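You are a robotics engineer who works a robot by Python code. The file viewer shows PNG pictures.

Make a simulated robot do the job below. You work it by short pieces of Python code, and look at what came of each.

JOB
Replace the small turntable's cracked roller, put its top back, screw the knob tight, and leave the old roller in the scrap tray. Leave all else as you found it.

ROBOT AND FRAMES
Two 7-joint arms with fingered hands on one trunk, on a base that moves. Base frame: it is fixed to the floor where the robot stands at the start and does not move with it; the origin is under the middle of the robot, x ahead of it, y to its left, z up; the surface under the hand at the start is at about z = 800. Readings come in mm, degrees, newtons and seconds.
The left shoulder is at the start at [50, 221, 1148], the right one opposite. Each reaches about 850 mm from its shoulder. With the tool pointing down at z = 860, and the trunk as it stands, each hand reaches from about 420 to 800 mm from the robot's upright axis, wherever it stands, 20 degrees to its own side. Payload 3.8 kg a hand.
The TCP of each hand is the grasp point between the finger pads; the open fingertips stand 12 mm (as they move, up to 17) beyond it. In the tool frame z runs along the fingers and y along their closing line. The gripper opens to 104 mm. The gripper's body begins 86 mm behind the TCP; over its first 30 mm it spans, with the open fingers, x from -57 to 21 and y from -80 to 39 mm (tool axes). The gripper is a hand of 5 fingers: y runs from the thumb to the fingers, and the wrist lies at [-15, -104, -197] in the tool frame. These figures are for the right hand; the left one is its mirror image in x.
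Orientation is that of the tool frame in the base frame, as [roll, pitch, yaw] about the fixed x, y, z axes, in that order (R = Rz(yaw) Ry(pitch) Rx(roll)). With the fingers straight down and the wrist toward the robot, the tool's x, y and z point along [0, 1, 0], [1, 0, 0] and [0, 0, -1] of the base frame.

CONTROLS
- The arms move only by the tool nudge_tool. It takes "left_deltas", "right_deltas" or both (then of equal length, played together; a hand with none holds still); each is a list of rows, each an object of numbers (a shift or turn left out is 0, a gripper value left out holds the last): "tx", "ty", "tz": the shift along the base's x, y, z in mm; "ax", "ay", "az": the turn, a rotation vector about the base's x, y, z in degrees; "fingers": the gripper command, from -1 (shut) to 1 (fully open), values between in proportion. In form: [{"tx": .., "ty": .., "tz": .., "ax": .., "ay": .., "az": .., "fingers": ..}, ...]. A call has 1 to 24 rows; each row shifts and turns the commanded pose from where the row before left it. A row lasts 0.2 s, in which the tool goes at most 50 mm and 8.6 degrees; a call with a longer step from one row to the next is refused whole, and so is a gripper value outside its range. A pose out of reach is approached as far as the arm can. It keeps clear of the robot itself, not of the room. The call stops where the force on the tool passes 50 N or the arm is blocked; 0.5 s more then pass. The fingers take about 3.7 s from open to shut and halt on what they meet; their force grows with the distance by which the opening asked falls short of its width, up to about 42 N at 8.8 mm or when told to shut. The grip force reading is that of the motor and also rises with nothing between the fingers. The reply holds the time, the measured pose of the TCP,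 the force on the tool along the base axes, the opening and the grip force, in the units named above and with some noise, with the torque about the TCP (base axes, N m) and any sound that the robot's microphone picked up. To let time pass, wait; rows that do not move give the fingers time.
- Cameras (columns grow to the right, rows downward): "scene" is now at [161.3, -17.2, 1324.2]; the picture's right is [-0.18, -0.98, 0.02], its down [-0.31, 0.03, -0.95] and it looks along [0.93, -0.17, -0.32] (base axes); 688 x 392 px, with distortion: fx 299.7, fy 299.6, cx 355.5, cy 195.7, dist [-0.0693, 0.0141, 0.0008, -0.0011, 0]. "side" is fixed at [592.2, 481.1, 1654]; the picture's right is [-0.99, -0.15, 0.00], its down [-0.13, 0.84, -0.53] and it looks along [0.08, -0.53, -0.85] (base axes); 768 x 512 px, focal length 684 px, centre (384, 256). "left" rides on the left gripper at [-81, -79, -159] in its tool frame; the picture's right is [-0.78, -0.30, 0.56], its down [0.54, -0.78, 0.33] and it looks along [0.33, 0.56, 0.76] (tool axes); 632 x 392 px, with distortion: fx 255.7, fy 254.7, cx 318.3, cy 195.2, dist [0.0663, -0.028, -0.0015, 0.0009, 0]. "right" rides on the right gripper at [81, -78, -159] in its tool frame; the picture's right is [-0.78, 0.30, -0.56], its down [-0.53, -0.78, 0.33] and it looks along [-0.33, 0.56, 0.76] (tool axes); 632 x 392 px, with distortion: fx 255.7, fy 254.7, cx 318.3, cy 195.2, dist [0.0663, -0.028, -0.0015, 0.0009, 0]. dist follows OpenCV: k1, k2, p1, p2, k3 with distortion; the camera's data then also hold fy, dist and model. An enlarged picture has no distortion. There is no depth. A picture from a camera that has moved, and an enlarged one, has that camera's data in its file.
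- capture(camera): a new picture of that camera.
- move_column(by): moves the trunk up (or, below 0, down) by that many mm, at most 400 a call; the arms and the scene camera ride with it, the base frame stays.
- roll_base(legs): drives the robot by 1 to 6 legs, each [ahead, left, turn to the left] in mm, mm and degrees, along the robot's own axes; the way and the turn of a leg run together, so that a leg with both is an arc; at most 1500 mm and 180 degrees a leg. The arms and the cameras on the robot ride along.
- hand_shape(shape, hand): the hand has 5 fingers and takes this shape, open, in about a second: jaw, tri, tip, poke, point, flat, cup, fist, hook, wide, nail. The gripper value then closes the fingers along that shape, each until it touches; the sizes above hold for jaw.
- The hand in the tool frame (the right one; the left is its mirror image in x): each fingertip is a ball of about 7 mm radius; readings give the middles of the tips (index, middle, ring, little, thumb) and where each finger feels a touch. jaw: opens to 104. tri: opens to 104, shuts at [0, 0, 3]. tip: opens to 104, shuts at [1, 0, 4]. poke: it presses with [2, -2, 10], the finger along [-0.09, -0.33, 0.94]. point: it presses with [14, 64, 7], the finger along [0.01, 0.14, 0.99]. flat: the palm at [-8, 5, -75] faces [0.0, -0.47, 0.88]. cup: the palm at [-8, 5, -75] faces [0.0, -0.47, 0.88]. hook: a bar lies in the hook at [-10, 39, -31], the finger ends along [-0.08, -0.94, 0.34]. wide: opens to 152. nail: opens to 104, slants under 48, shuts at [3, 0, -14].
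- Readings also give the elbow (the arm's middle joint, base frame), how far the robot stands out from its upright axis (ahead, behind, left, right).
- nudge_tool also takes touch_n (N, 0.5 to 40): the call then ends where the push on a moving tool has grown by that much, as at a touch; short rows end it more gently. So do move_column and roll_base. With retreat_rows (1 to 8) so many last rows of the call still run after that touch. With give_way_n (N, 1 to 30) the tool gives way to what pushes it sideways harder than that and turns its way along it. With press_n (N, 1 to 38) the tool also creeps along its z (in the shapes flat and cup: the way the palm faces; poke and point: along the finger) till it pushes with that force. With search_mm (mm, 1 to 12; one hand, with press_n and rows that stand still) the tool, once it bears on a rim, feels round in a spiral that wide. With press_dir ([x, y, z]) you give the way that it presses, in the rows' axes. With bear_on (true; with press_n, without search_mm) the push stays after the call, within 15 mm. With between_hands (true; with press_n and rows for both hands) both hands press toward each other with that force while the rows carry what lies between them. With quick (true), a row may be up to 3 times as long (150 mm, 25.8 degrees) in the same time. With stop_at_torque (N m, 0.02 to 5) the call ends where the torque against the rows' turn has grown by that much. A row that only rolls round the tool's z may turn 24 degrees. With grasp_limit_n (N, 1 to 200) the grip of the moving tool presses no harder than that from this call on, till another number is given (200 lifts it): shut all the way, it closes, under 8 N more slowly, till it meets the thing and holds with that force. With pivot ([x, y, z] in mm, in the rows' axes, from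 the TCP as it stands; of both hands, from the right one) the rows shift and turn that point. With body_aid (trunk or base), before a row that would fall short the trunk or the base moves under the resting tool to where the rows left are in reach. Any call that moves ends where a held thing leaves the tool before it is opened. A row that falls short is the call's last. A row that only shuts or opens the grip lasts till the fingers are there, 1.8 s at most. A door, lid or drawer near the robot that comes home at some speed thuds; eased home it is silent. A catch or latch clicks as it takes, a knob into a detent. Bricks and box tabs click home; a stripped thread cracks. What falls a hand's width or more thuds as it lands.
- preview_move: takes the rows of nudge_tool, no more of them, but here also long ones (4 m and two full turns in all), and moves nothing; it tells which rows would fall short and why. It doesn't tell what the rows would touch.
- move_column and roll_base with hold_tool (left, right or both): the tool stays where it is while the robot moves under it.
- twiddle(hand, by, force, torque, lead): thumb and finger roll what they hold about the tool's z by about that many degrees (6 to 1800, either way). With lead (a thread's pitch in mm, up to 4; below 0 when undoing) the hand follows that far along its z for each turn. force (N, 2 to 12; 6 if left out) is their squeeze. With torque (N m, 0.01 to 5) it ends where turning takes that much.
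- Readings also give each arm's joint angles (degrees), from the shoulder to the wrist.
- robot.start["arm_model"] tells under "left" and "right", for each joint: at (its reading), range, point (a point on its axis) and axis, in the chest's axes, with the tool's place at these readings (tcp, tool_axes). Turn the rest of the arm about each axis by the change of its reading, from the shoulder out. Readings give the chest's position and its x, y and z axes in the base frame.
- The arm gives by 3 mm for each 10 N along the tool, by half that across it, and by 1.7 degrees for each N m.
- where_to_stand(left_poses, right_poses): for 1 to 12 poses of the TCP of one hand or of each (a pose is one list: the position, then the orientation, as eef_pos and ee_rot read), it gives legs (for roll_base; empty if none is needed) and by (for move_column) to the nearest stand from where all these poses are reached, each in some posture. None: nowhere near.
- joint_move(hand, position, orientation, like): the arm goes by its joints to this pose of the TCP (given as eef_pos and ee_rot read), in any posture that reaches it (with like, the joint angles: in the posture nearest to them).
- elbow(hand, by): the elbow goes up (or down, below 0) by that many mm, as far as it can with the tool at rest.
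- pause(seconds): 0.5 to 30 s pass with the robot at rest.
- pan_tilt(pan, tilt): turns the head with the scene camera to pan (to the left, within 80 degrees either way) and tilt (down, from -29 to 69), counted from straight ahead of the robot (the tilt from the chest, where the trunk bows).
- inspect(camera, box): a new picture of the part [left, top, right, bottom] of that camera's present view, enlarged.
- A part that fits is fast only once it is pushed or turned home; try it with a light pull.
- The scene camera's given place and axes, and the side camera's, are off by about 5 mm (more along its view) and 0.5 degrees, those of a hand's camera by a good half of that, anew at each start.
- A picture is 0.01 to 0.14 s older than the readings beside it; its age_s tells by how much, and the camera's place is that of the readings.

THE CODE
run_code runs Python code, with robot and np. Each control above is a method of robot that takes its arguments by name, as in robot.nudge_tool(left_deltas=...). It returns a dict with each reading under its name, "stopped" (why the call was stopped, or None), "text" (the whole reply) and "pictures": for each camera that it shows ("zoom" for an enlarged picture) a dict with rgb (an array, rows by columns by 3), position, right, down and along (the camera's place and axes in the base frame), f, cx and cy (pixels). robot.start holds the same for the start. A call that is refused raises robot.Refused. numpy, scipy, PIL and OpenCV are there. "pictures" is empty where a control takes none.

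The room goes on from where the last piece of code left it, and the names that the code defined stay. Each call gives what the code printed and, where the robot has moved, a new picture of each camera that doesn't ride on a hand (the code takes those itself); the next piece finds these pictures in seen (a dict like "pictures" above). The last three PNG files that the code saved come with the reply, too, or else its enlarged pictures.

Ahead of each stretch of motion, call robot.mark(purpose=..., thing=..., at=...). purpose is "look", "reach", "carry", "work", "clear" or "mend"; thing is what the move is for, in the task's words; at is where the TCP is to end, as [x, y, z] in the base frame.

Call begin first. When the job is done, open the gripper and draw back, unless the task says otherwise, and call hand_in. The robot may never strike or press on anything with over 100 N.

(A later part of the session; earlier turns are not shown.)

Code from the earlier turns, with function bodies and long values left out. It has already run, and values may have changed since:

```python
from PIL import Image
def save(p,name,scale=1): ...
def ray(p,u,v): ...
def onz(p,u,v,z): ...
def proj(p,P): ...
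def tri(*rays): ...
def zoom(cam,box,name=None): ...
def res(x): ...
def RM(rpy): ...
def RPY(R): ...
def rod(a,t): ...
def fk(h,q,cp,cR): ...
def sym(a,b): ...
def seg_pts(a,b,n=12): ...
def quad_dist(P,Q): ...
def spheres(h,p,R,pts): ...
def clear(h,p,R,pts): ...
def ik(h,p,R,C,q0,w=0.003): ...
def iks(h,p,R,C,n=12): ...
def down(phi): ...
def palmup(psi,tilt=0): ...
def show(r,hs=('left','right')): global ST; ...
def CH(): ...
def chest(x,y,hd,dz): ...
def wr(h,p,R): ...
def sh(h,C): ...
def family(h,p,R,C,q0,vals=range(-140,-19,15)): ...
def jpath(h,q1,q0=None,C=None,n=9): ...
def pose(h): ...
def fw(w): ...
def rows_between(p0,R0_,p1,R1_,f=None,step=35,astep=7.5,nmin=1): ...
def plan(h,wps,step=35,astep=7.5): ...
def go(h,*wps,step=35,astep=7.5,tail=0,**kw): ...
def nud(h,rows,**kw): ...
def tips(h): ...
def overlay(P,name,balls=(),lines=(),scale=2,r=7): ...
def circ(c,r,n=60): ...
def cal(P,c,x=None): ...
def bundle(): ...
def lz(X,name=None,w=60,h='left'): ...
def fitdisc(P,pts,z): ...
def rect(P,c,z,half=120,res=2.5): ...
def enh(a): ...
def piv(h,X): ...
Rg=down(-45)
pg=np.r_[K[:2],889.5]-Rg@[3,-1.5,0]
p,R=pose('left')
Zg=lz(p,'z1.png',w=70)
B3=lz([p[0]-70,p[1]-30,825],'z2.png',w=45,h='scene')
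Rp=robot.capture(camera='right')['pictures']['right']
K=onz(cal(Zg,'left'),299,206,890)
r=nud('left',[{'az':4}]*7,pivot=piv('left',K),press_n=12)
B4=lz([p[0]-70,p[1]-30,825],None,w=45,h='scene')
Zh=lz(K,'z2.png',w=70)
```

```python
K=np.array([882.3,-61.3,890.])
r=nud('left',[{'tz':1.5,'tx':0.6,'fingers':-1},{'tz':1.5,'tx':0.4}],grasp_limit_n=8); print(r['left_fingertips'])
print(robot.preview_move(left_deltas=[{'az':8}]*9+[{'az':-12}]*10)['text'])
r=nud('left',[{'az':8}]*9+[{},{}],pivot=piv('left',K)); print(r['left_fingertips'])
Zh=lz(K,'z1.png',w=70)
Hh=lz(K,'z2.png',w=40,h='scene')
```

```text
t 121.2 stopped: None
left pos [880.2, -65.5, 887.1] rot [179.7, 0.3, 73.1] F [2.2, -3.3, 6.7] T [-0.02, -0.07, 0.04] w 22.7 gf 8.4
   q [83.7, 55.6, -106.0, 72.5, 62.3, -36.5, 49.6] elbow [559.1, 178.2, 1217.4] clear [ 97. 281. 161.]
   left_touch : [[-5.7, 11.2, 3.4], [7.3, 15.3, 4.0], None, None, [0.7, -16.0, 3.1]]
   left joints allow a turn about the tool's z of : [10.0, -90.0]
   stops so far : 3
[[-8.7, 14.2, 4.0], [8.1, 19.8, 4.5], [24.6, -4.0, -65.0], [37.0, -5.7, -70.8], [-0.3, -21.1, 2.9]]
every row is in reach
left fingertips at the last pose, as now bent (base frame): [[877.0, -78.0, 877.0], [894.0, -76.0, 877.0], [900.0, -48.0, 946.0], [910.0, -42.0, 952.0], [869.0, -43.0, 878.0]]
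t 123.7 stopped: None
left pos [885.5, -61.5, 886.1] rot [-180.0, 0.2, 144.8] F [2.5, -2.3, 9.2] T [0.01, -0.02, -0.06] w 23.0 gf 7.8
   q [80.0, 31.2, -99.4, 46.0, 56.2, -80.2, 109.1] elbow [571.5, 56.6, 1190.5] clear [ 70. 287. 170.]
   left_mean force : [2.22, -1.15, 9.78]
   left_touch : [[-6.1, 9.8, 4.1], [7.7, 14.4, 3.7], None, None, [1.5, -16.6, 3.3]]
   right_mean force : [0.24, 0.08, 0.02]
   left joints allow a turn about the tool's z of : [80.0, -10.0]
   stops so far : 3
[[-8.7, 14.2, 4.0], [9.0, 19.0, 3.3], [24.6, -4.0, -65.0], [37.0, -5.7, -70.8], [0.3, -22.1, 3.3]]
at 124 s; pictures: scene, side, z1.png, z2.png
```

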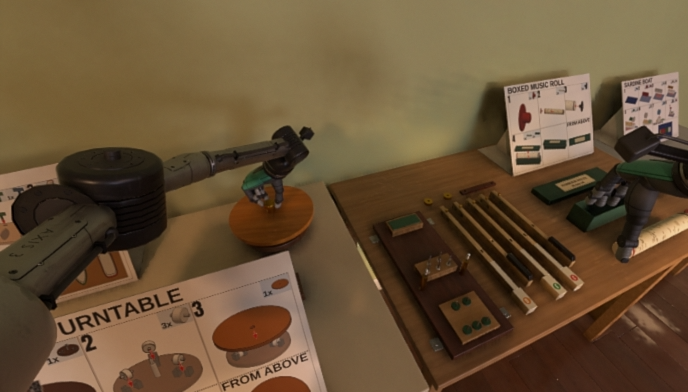

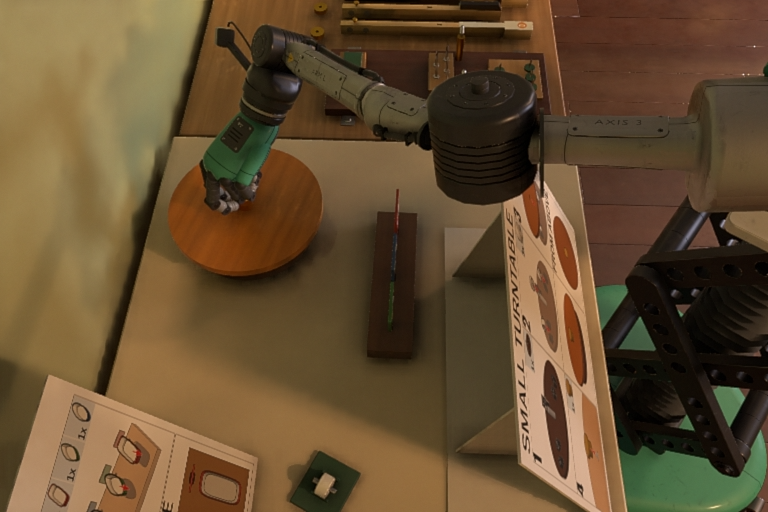

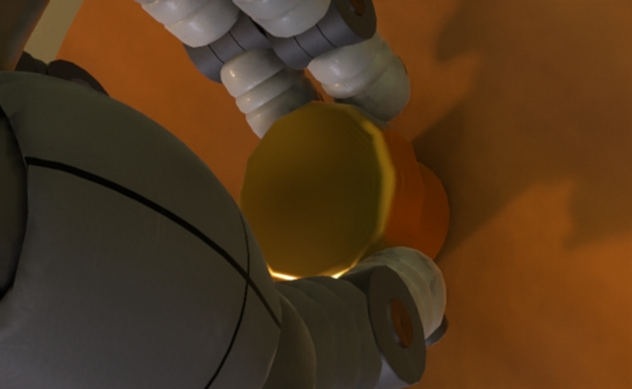

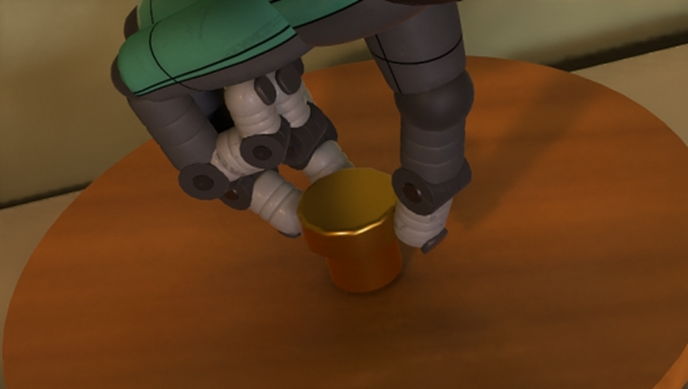

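```python
def cmdpos(h):
    pv=robot.preview_move(**{h+'_deltas':[{'tz':0.01}]})
    k=[k for k in pv if 'fingertips at the last' in k and k.startswith(h)][0]
    T=np.array(pv[k]); p,R=pose(h); t=np.array(ST[h+'_fingertips'])
    w=1/(1+(np.linalg.norm(t,axis=1)/60)**2)
    return (w[:,None]*(T-t@R.T)).sum(0)/w.sum()
def plan(h,wps,step=35,astep=7.5):
    p,R=pose(h); p=cmdpos(h); rows=[]
    for w in wps:
        p1=np.array(w[0],float); R1=R if len(w)<2 or w[1] is None else w[1]; f=w[2] if len(w)>2 else None
        rows+=rows_between(p,R,p1,R1,f,w[3] if len(w)>3 else step,astep); p,R=p1,R1
    return rows
print(cmdpos('left'))
K2,e=tri(ray(cal(Zh,'left'),317,191),ray(cal(Hh,'scene'),349.5,200.5)); print(K2,e)
K=K2
def brief(r,h='left'):
    global ST
    ST=r; a=fk(h,r[h+'_joint angles'],*CH())
    print(r['clock'],r['stopped'],r[h+'_eef_pos'],r[h+'_ee_rot'],'F',r.get(h+'_mean force',r[h+'_wrist_force']),'Tz',r[h+'_ft_torque'][2],'w',r[h+'_grip_width'],'gf',r[h+'_gripper_force'],'cl',round(clear(h,*a)[0]),[k for k in r if 'lean' in k or 'sound' in k or 'heard' in k])
    return r
def N(rows,h='left',**kw): return brief(robot.nudge_tool(**{h+'_deltas':rows},**kw),h)
c=cmdpos('left'); Rn=pose('left')[1]
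tgt=np.r_[K[:2],889.5]-Rn@[0,-1.5,0]
d=tgt-c
N([{'tx':d[0],'ty':d[1],'tz':d[2],'fingers':fw(44)},{'fingers':fw(44)}])
r=go('left',*[(np.r_[K[:2],889.8]-down(f)@[0,-1.5,0],down(f)) for f in (15,-25,-65)],astep=8.2)
print(cmdpos('left'),(K-pose('left')[0])@pose('left')[1])
Zh=lz(K,'z1.png',w=70)
Hh=lz(K,'z2.png',w=40,h='scene')
```

```text
[884.7 -61.1 881.2]
[883.  -60.8 889.8] [0.34918894579480225, 0.3491889457947652]
124.5 None [882.9, -58.4, 888.8] [-179.9, -0.3, 144.9] F [-0.9, -0.9, -0.1] Tz -0.02 w 28.7 gf 0.0 cl 74 ['the trunk leant on something, up to 5 N']
t 128.3 stopped: None
left pos [882.9, -64.6, 888.5] rot [-179.9, 0.6, 25.3] F [-0.4, 0.7, 0.4] T [-0.02, 0.03, 0.01] w 44.5 gf 0.0
   q [71.7, 49.1, -83.5, 46.4, 117.3, -47.8, -53.6] elbow [558.5, 150.1, 1178.2] clear [ 62. 207. 167.]
   left joints allow a turn about the tool's z of : [10.0, -20.0]
   stops so far : 3
[883.  -63.7 889.2] [ 1.7 -3.4 -1.3]
at 128 s; pictures: scene, side, z1.png, z2.png
```

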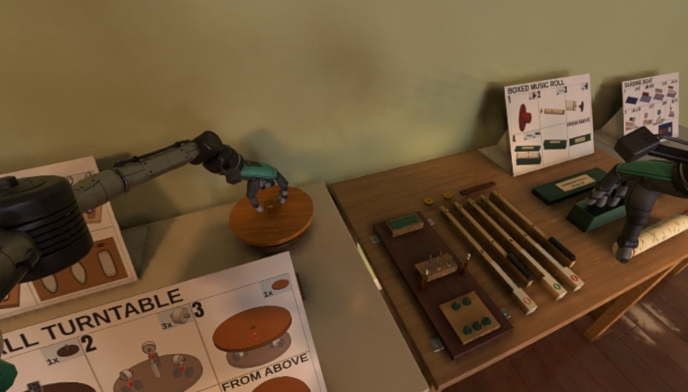

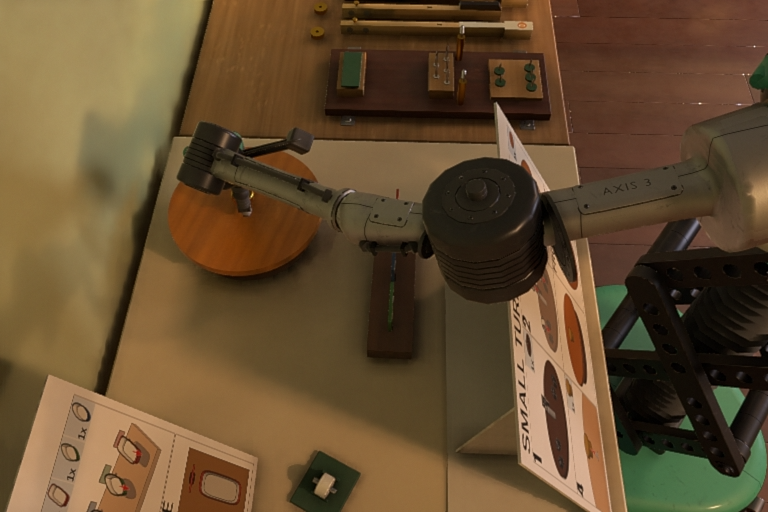

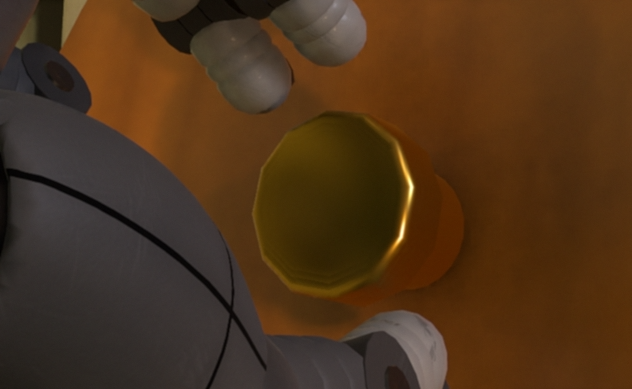

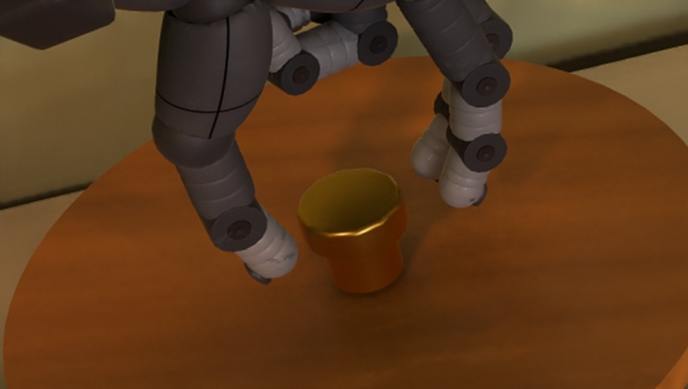

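```python
robot.mark(purpose='mend',thing='knob',at=[883,-62,890])
r=robot.roll_base(legs=[[-1,-23,0]],hold_tool='left'); show(r,['left']); print(r['robot x, y, heading'],sh('left',CH()))
Zh=lz(K,'z1.png',w=70)
Hh=lz(K,'z2.png',w=40,h='scene')
print(robot.preview_move(left_deltas=[{'az':8}]*15)['text'])
```

```text
t 129.9 stopped: None
left pos [884.7, -65.2, 888.7] rot [-180.0, 0.6, 25.4] F [0.3, -0.3, 1.0] T [0.02, 0.0, -0.01] w 44.5 gf 0.0
   q [71.2, 47.2, -81.1, 39.2, 119.0, -51.0, -59.1] elbow [550.8, 123.4, 1177.5] clear [ 56. 209. 168.]
   stops so far : 3
[145.4, -125.3, -29.6] [ 273.3   54.5 1253.4]
every row is in reach
left fingertips at the last pose, as now bent (base frame): [[907.0, -45.0, 884.0], [892.0, -35.0, 884.0], [858.0, -55.0, 944.0], [849.0, -50.0, 950.0], [866.0, -89.0, 885.0]]
at 130 s; pictures: scene, side, z1.png, z2.png
```

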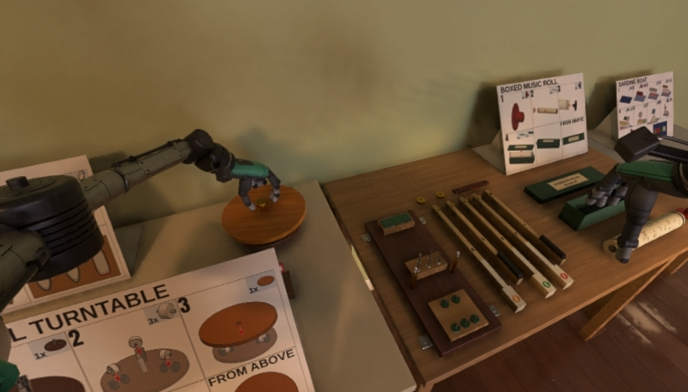

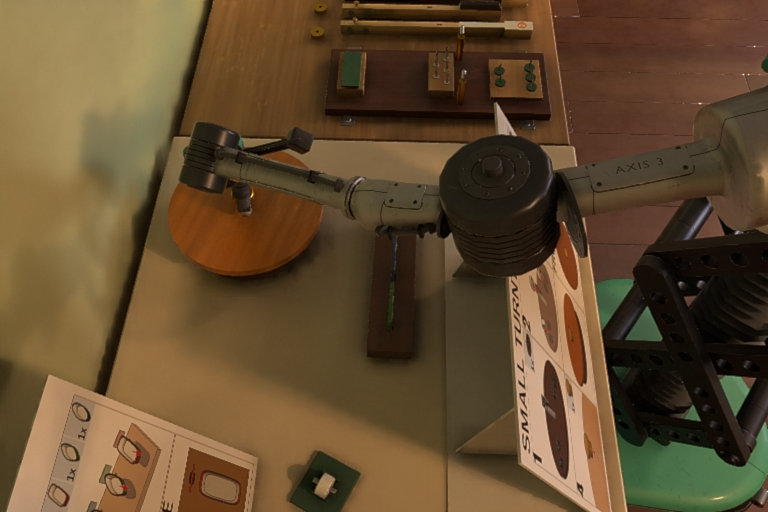

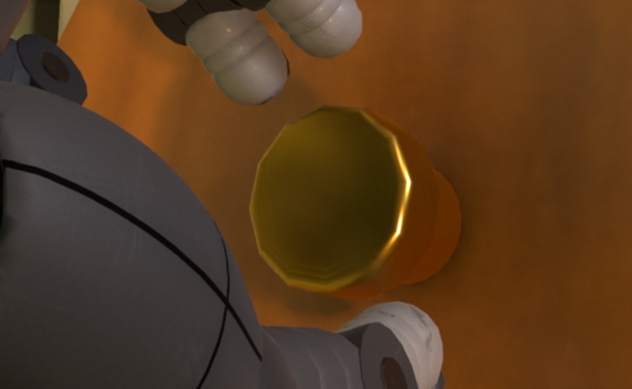

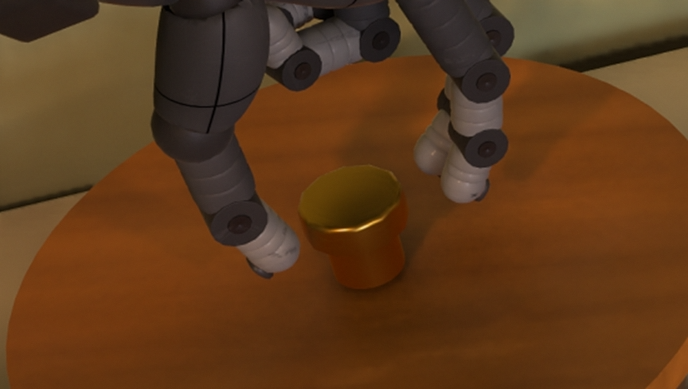

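```python
K2,e=tri(ray(cal(Zh,'left'),331,198),ray(cal(Hh,'scene'),350.5,197)); print(K2,e)
K=K2
robot.mark(purpose='work',thing='knob',at=[K[0],K[1],891])
def phi(h='left'): return ST[h+'_ee_rot'][2]-90
def kp(f,z): return np.r_[K[:2],z]-down(f)@[0,-1.5,0]
def grip_knob(z,f=None,force=8):
    f=phi() if f is None else f
    N(plan('left',[(kp(f,z),down(f),fw(36))])+[{'fingers':-1}],grasp_limit_n=force)
def turn_to(f1,z1,**kw):
    f0=phi(); z0=cmdpos('left')[2]; n=int(np.ceil(abs(f1-f0)/7.9))
    wps=[(kp(f,z),down(f)) for f,z in zip(np.linspace(f0,f1,n+1)[1:],np.linspace(z0,z1,n+1)[1:])]
    return N(plan('left',wps,astep=8.5)+[{},{}],**kw)
def swing_to(f1):
    f0=phi(); n=int(np.ceil(abs(f1-f0)/14))
    return N([{'fingers':fw(44)}]+[{'az':(f1-f0)/n}]*n)
grip_knob(890)
turn_to(50,891)
print(ST['left_touch'])
Zh=lz(K,'z1.png',w=70)
Hh=lz(K,'z2.png',w=40,h='scene')
```

```text
[880.1 -61.1 891.7] [0.47767727651517666, 0.47767727651509506]
131.8 None [880.6, -63.9, 890.0] [-179.9, -0.1, 25.4] F [0.1, 0.3, 0.6] Tz 0.03 w 24.1 gf 8.1 cl 57 []
135.4 None [882.4, -59.6, 891.6] [-179.8, 0.6, 140.2] F [1.99, -1.49, -1.62] Tz 0.01 w 23.6 gf 8.5 cl 77 []
[[-7.6, 12.0, 4.8], [6.0, 13.0, 4.2], None, None, [-0.3, -17.2, 3.1]]
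at 135 s; pictures: scene, side, z1.png, z2.png
```

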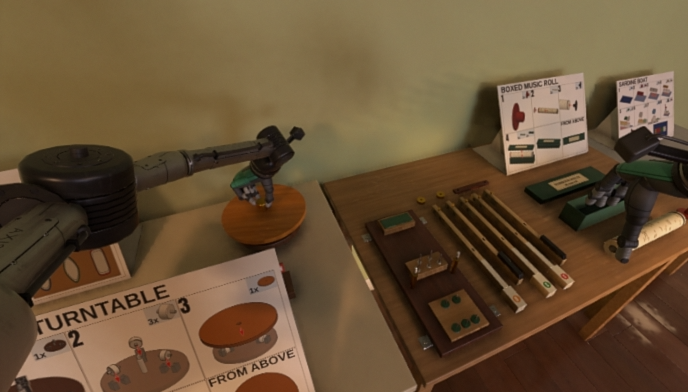

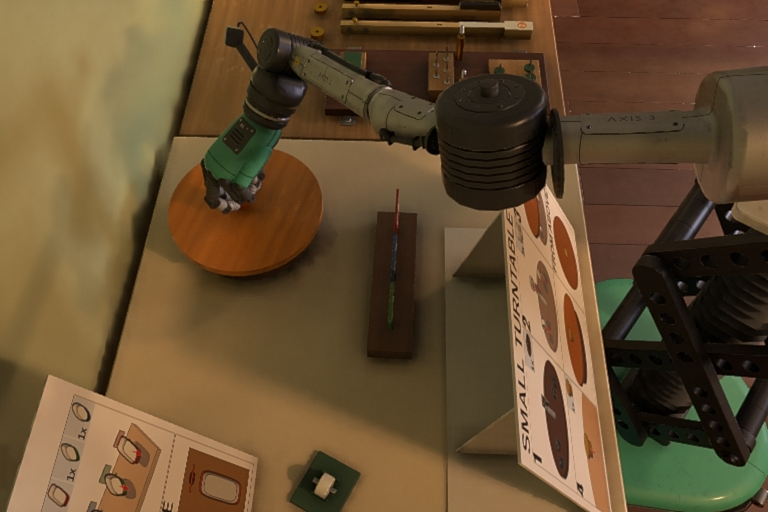

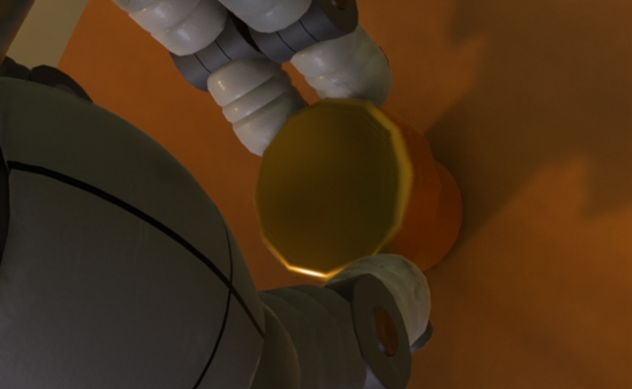

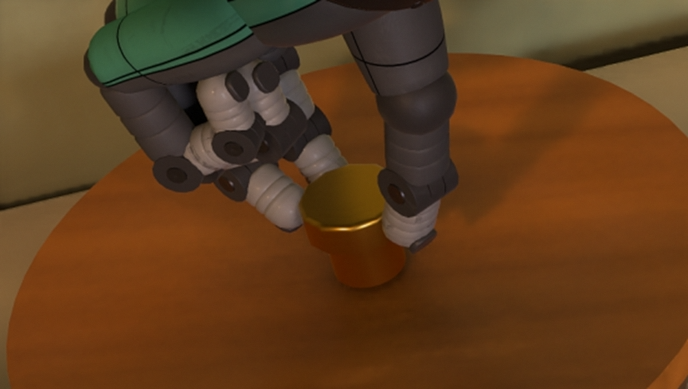

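```python
K=np.array([881.6,-61.2,891.])
def hk(): return zoom('scene',[222,176,302,222])
HK=[hk()]; total=232; zg=890.3
def turn_to(f1,z1,pull=0,**kw):
    f0=phi(); z0=cmdpos('left')[2]; n=int(np.ceil(abs(f1-f0)/7.9))
    wps=[(kp(f,z),down(f)) for f,z in zip(np.linspace(f0,f1,n+1)[1:],np.linspace(z0,z1,n+1)[1:])]
    return N(plan('left',wps,astep=8.5)+([{'tz':pull}] if pull else [])+[{},{},{}],**kw)
def undo_stroke():
    global total,zg
    swing_to(-62); grip_knob(zg,-62); zg+=0.5
    r=turn_to(50,zg,pull=2); total+=112; print('   touch',r.get('left_touch'),'total',total)
    HK.append(hk())
    return r['stopped'] is not None or r['left_mean force'][2]>-2
for i in range(2):
    if undo_stroke(): break
Image.fromarray(np.hstack([P['rgb'][:,230:480] for P in HK])).resize((500*len(HK),778),Image.LANCZOS).save('z1.png')
```

```text
138.8 None [881.8, -60.2, 891.6] [179.8, 0.0, 27.7] F [1.0, 0.3, 0.0] Tz -0.01 w 44.2 gf 0.1 cl 58 []
140.8 None [882.2, -63.4, 890.3] [179.9, 0.1, 28.2] F [0.2, -1.7, 1.1] Tz 0.0 w 25.9 gf 5.7 cl 57 []
145.0 None [882.6, -60.7, 891.4] [-179.6, 0.0, 139.7] F [0.19, 1.07, -2.33] Tz -0.01 w 24.6 gf 8.3 cl 82 []
   touch [[-6.6, 11.5, 4.1], [6.5, 11.5, 3.3], None, None, [0.9, -17.4, 2.6]] total 344
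148.3 None [882.4, -60.4, 891.9] [-179.5, 0.3, 28.1] F [0.5, -0.3, 0.8] Tz 0.0 w 43.9 gf 0.0 cl 62 []
150.1 None [882.9, -63.1, 890.0] [179.9, -0.2, 28.0] F [0.1, 0.1, -1.0] Tz -0.03 w 23.5 gf 7.9 cl 61 []
154.3 None [882.0, -59.1, 892.9] [179.6, -0.5, 140.2] F [-3.29, 1.68, -1.06] Tz -0.06 w 22.4 gf 7.7 cl 85 []
   touch [[-5.7, 11.6, 4.9], [7.0, 11.5, 4.3], None, None, [-0.5, -18.0, 2.3]] total 456
at 154 s; pictures: scene, side, z1.png
```

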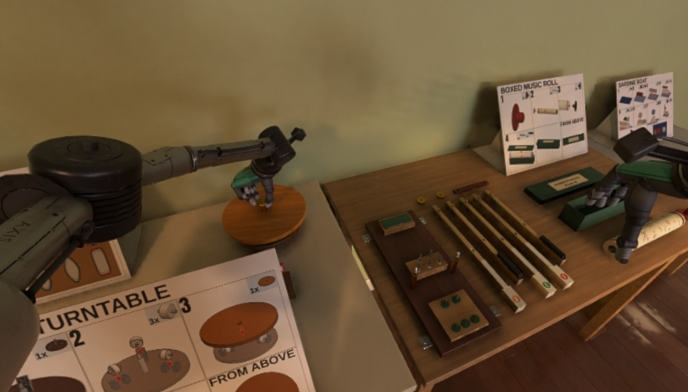

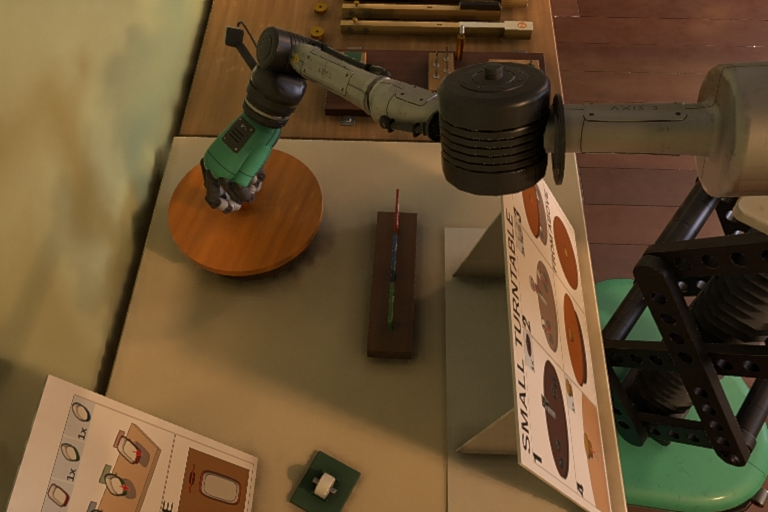

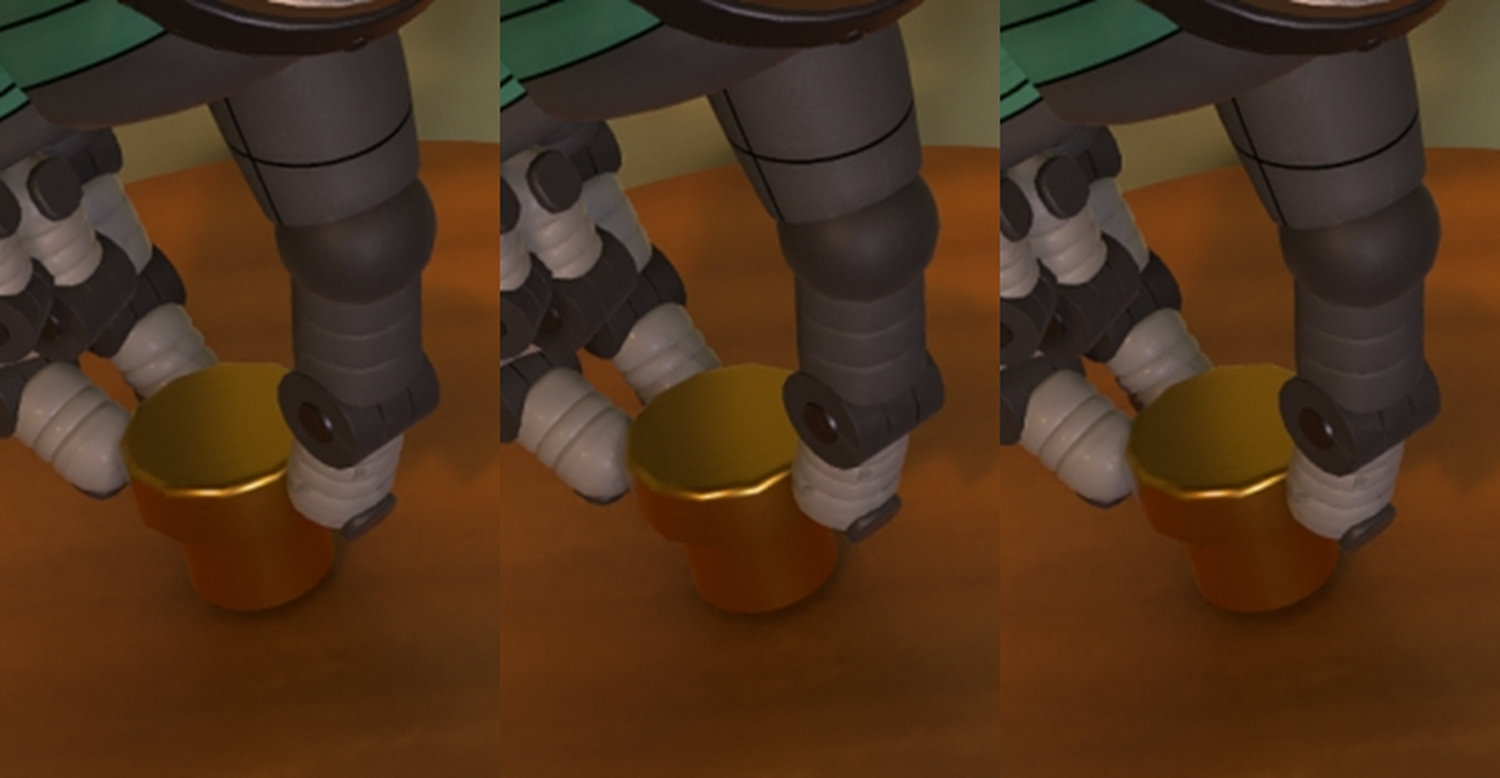

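```python
r=N([{'tz':1,'tx':-0.5},{'tz':1},{},{},{}]); print(r.get('left_touch'),cmdpos('left'))
HK.append(hk())
Image.fromarray(np.hstack([P['rgb'][:,230:480] for P in HK[-3:]])).resize((1500,778),Image.LANCZOS).save('z1.png')
```

```text
155.4 None [881.3, -58.6, 891.7] [179.6, -0.6, 140.2] F [-2.96, 1.67, -4.22] Tz -0.01 w 22.3 gf 8.4 cl 86 []
[[-5.8, 11.5, 5.1], [7.2, 11.0, 4.2], None, None, [-1.3, -18.6, 3.2]] [882.1 -59.8 895. ]
at 155 s; pictures: scene, side, z1.png
```

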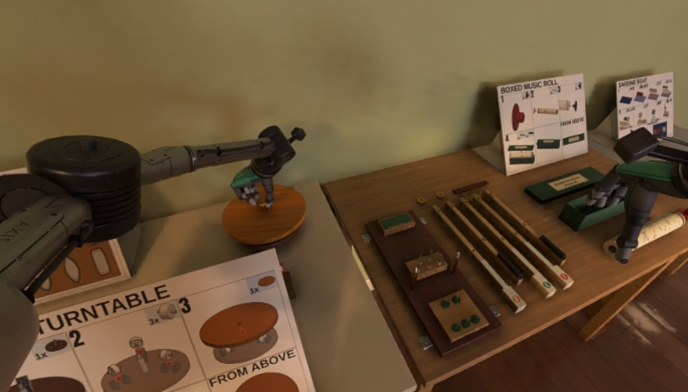

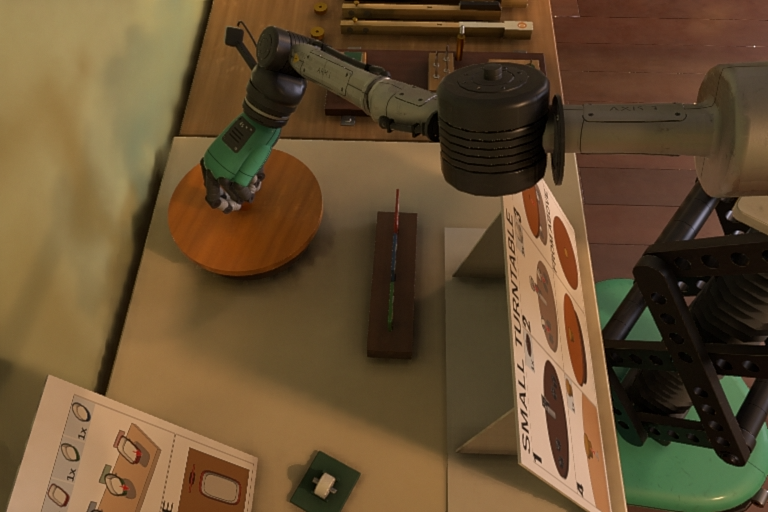

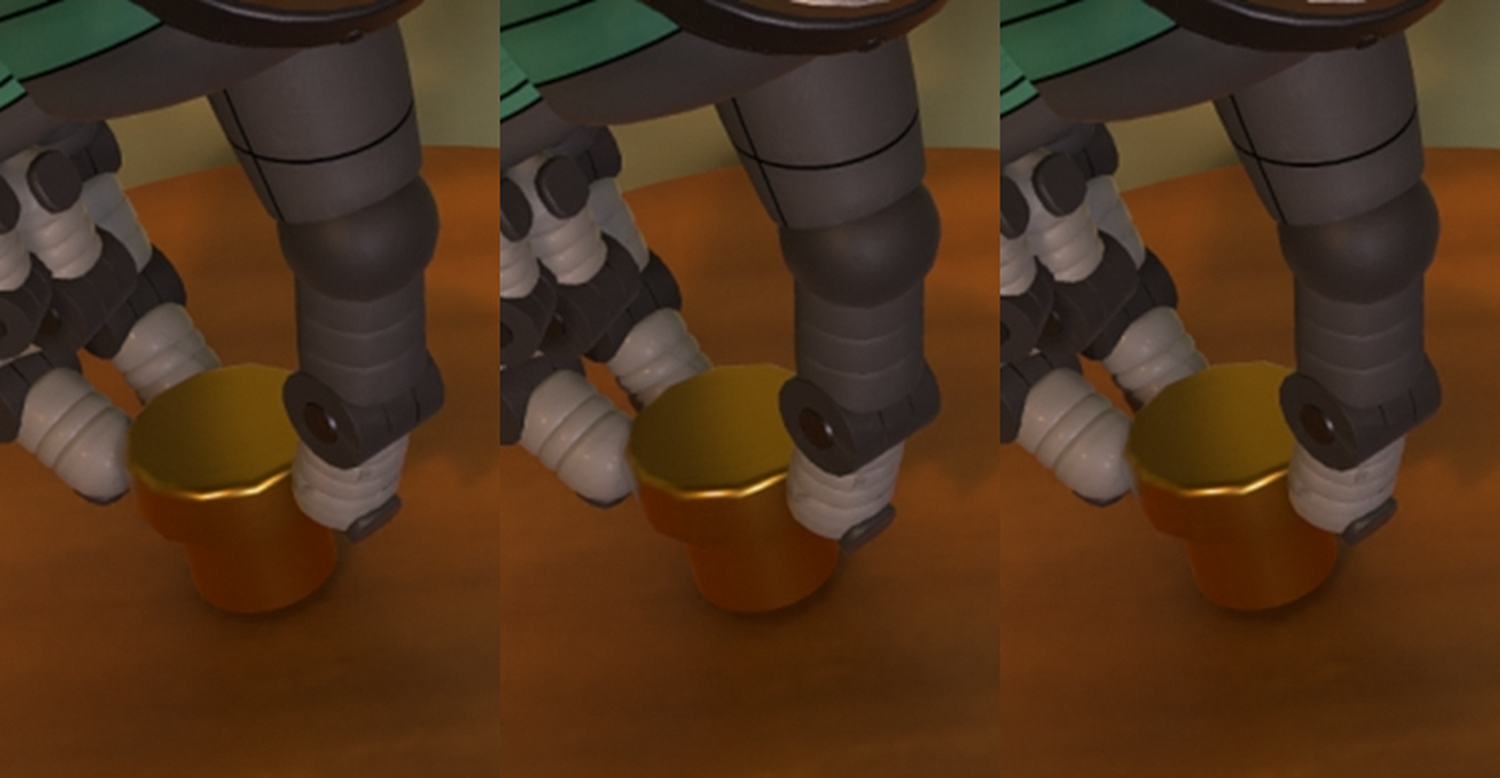

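```python
def undo_stroke():
    global total,zg
    swing_to(-62); grip_knob(zg,-62); zg+=0.5
    r=turn_to(50,zg,pull=3.7); total+=112; print('   touch',r.get('left_touch'),'total',total)
    HK.append(hk())
    return r['stopped'] is not None or r['left_mean force'][2]>-2.0 or clear('left',*fk('left',r['left_joint angles'],*CH()))[0]<35
def swing_to(f1,dz=-3):
    f0=phi(); n=int(np.ceil(abs(f1-f0)/14))
    return N([{'fingers':fw(44),'tz':dz},{'fingers':fw(44)}]+[{'az':(f1-f0)/n}]*n)
for i in range(3):
    if undo_stroke(): break
Image.fromarray(np.hstack([P['rgb'][:,230:480] for P in HK[-3:]])).resize((1500,778),Image.LANCZOS).save('z1.png')
```

```text
158.1 None [882.0, -61.3, 889.2] [-180.0, 0.0, 27.6] F [0.7, -0.1, -1.4] Tz 0.01 w 42.5 gf 0.0 cl 63 []
160.1 None [884.6, -63.0, 889.1] [179.9, -0.1, 28.3] F [1.2, -2.6, 0.0] Tz 0.0 w 23.0 gf 7.7 cl 64 []
164.1 None [882.6, -58.8, 893.4] [180.0, -0.3, 139.8] F [-0.32, 1.91, -5.96] Tz -0.01 w 21.2 gf 8.2 cl 94 []
   touch [[-6.5, 11.6, 5.0], [6.2, 10.1, 5.4], None, None, [-1.0, -19.0, 3.5]] total 568
166.7 None [882.4, -60.9, 892.3] [179.9, 0.0, 28.0] F [0.2, 0.6, 0.2] Tz -0.01 w 44.3 gf 0.0 cl 67 []
168.5 None [882.9, -62.1, 890.8] [180.0, -0.1, 28.0] F [0.4, -0.5, 0.1] Tz 0.04 w 26.0 gf 5.7 cl 66 []
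172.9 None [882.6, -59.9, 893.5] [-179.9, 0.2, 140.3] F [-2.82, 0.4, -4.15] Tz 0.0 w 23.8 gf 7.8 cl 94 []
   touch [[-6.0, 12.6, 4.1], [7.4, 12.6, 4.2], None, None, [-0.2, -16.8, 3.3]] total 680
175.7 None [881.8, -59.4, 891.9] [179.9, 0.3, 27.7] F [0.3, -0.5, -0.4] Tz 0.01 w 44.7 gf 0.0 cl 66 []
177.8 None [883.3, -63.1, 891.5] [-179.9, -0.4, 28.3] F [1.7, -1.2, 0.5] Tz 0.02 w 21.2 gf 8.0 cl 67 []
181.8 None [882.6, -58.9, 894.7] [-179.6, 0.3, 140.3] F [-1.88, 1.5, -4.21] Tz -0.02 w 19.4 gf 8.2 cl 102 []
   touch [[-7.2, 10.6, 5.2], [6.6, 11.5, 5.4], None, None, [-0.1, -18.6, 3.8]] total 792
at 182 s; pictures: scene, side, z1.png
```

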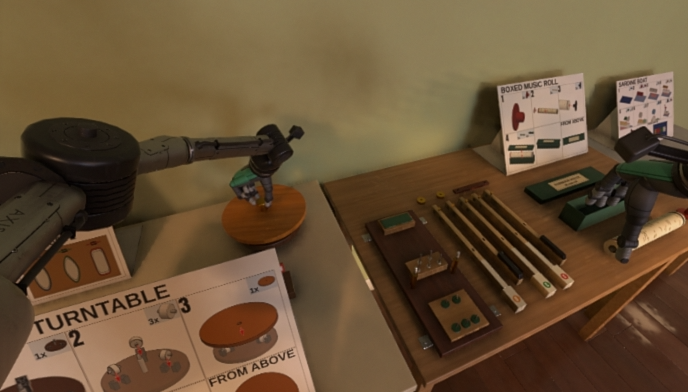

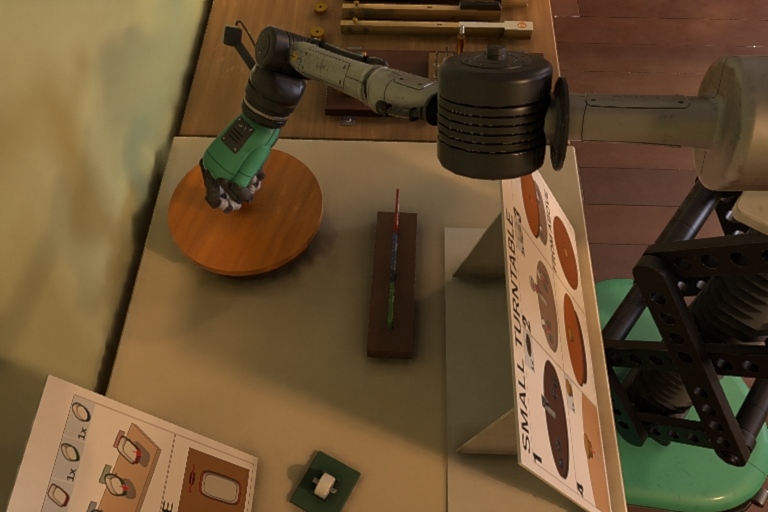

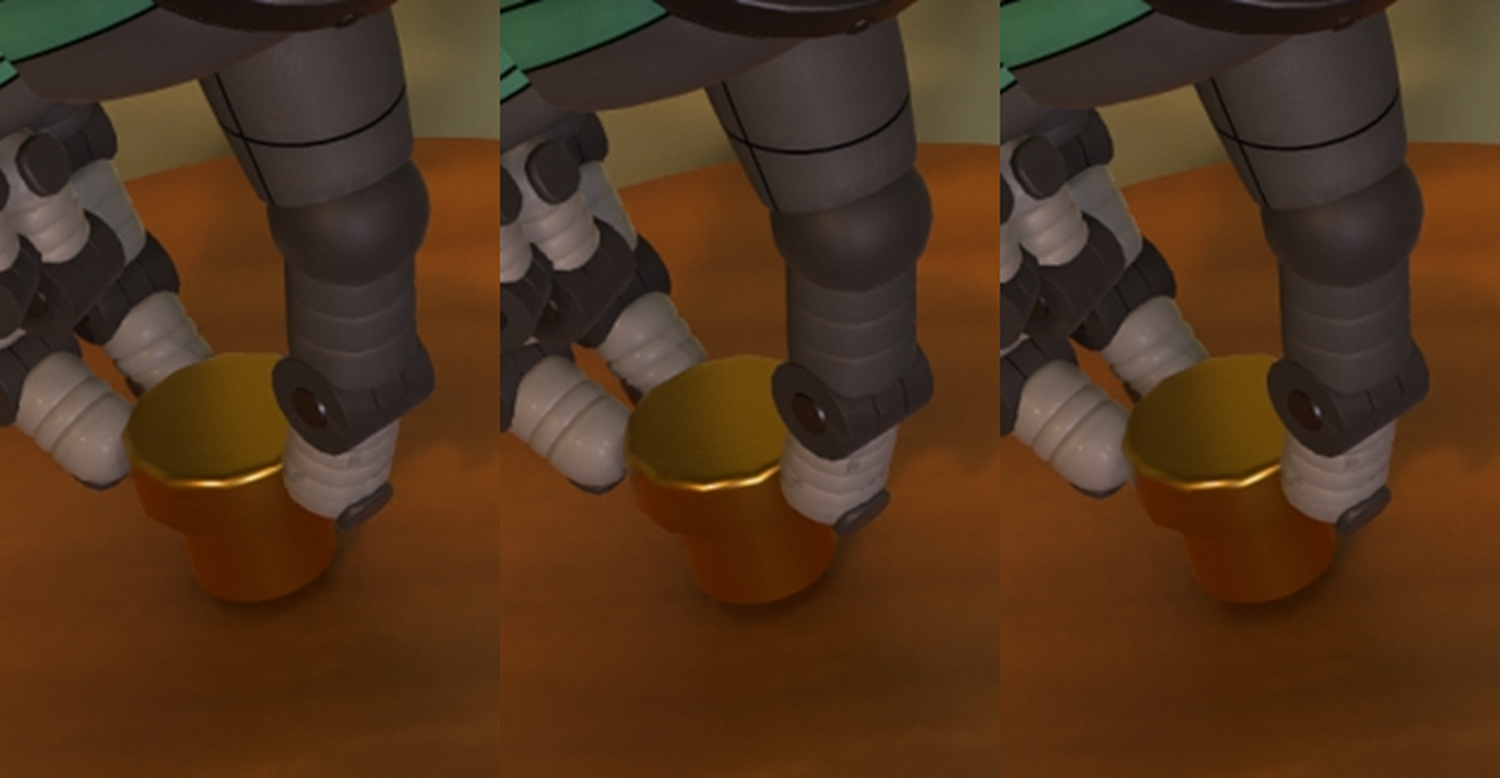

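```python
for i in range(3):
    zg-=0.15
    if undo_stroke(): break
Image.fromarray(np.hstack([P['rgb'][:,230:480] for P in HK[-3:]])).resize((1500,778),Image.LANCZOS).save('z1.png')
```

```text
184.6 None [882.8, -62.4, 891.7] [-179.9, 0.3, 27.6] F [0.0, 0.7, 0.7] Tz 0.01 w 43.7 gf 0.0 cl 69 []
186.5 None [882.8, -62.4, 892.2] [179.8, 0.0, 28.0] F [-0.6, 0.9, 0.1] Tz -0.01 w 23.9 gf 6.7 cl 70 []
190.5 None [882.5, -58.9, 893.8] [-179.9, -0.1, 139.9] F [-2.7, -0.34, -4.61] Tz 0.0 w 23.9 gf 7.5 cl 101 []
   touch [[-7.4, 12.5, 3.6], [6.6, 12.3, 3.8], None, None, [-0.2, -17.1, 2.8]] total 904
193.2 None [883.6, -59.3, 892.8] [-179.9, 0.0, 28.0] F [-0.8, 0.9, 0.7] Tz 0.01 w 44.2 gf 0.0 cl 70 []
195.2 None [883.4, -63.3, 892.3] [-179.9, 0.0, 28.1] F [0.9, -1.0, 1.0] Tz -0.01 w 26.7 gf 5.5 cl 70 []
199.2 None [882.0, -59.8, 895.5] [179.4, 0.2, 140.0] F [-3.24, 1.2, -3.5] Tz -0.06 w 23.3 gf 7.8 cl 101 []
   touch [[-7.1, 11.6, 4.3], [6.6, 11.9, 4.0], None, None, [-0.7, -17.1, 4.0]] total 1016
201.8 None [883.0, -61.0, 894.4] [-180.0, 0.1, 28.1] F [0.7, -0.3, -0.3] Tz -0.01 w 44.7 gf 0.0 cl 71 []
203.8 None [882.1, -62.9, 893.3] [180.0, 0.2, 28.2] F [0.2, 0.0, -0.2] Tz 0.0 w 25.8 gf 6.1 cl 71 []
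207.8 None [880.8, -59.7, 896.2] [179.9, -0.7, 139.7] F [-2.62, -0.01, -4.11] Tz -0.06 w 23.5 gf 8.0 cl 99 []
   touch [[-6.6, 11.6, 3.8], [6.0, 11.3, 4.2], None, None, [0.2, -16.7, 3.9]] total 1128
at 208 s; pictures: scene, side, z1.png
```

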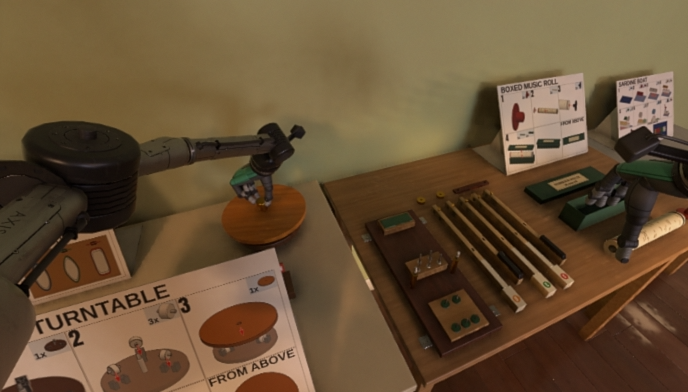

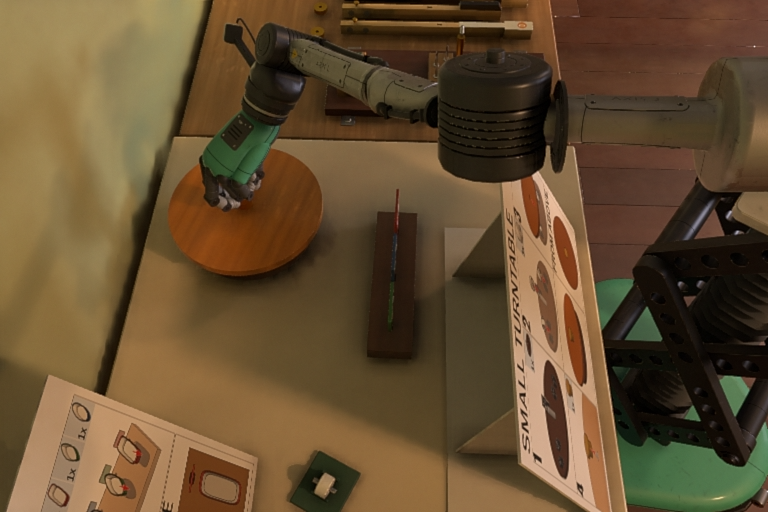

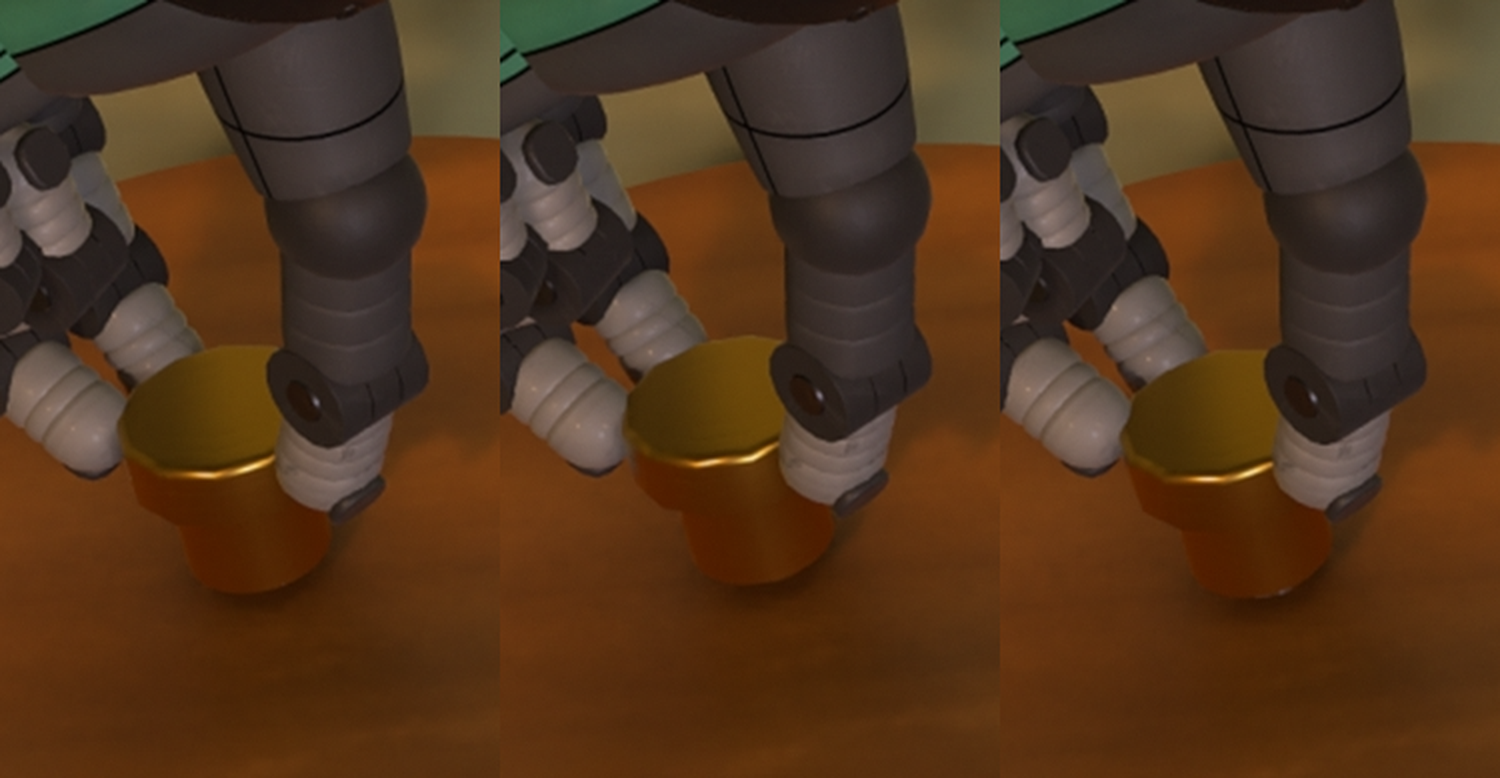

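```python
Zh=lz(K,'z2.png',w=60)
r=N([{'tx':-1.2},{'tz':1},{'tz':1},{},{},{}]); print(r.get('left_touch'),cmdpos('left'),r['left_ft_torque'])
HK.append(hk())
Image.fromarray(np.hstack([P['rgb'][:,230:480] for P in HK[-3:]])).resize((1500,778),Image.LANCZOS).save('z1.png')
Zh=lz(K,'z3.png',w=60)
```

```text
209.4 None [882.7, -60.1, 904.6] [-180.0, -0.1, 139.7] F [-0.36, -0.46, 2.78] Tz 0.04 w 19.6 gf 7.7 cl 103 []
[[-6.2, 10.0, 9.1], [5.3, 12.4, 9.7], None, None, [1.4, -16.3, 9.4]] [881.6 -59.9 900.3] [-0.02, -0.03, 0.04]
at 209 s; pictures: scene, side, z2.png, z1.png, z3.png
```

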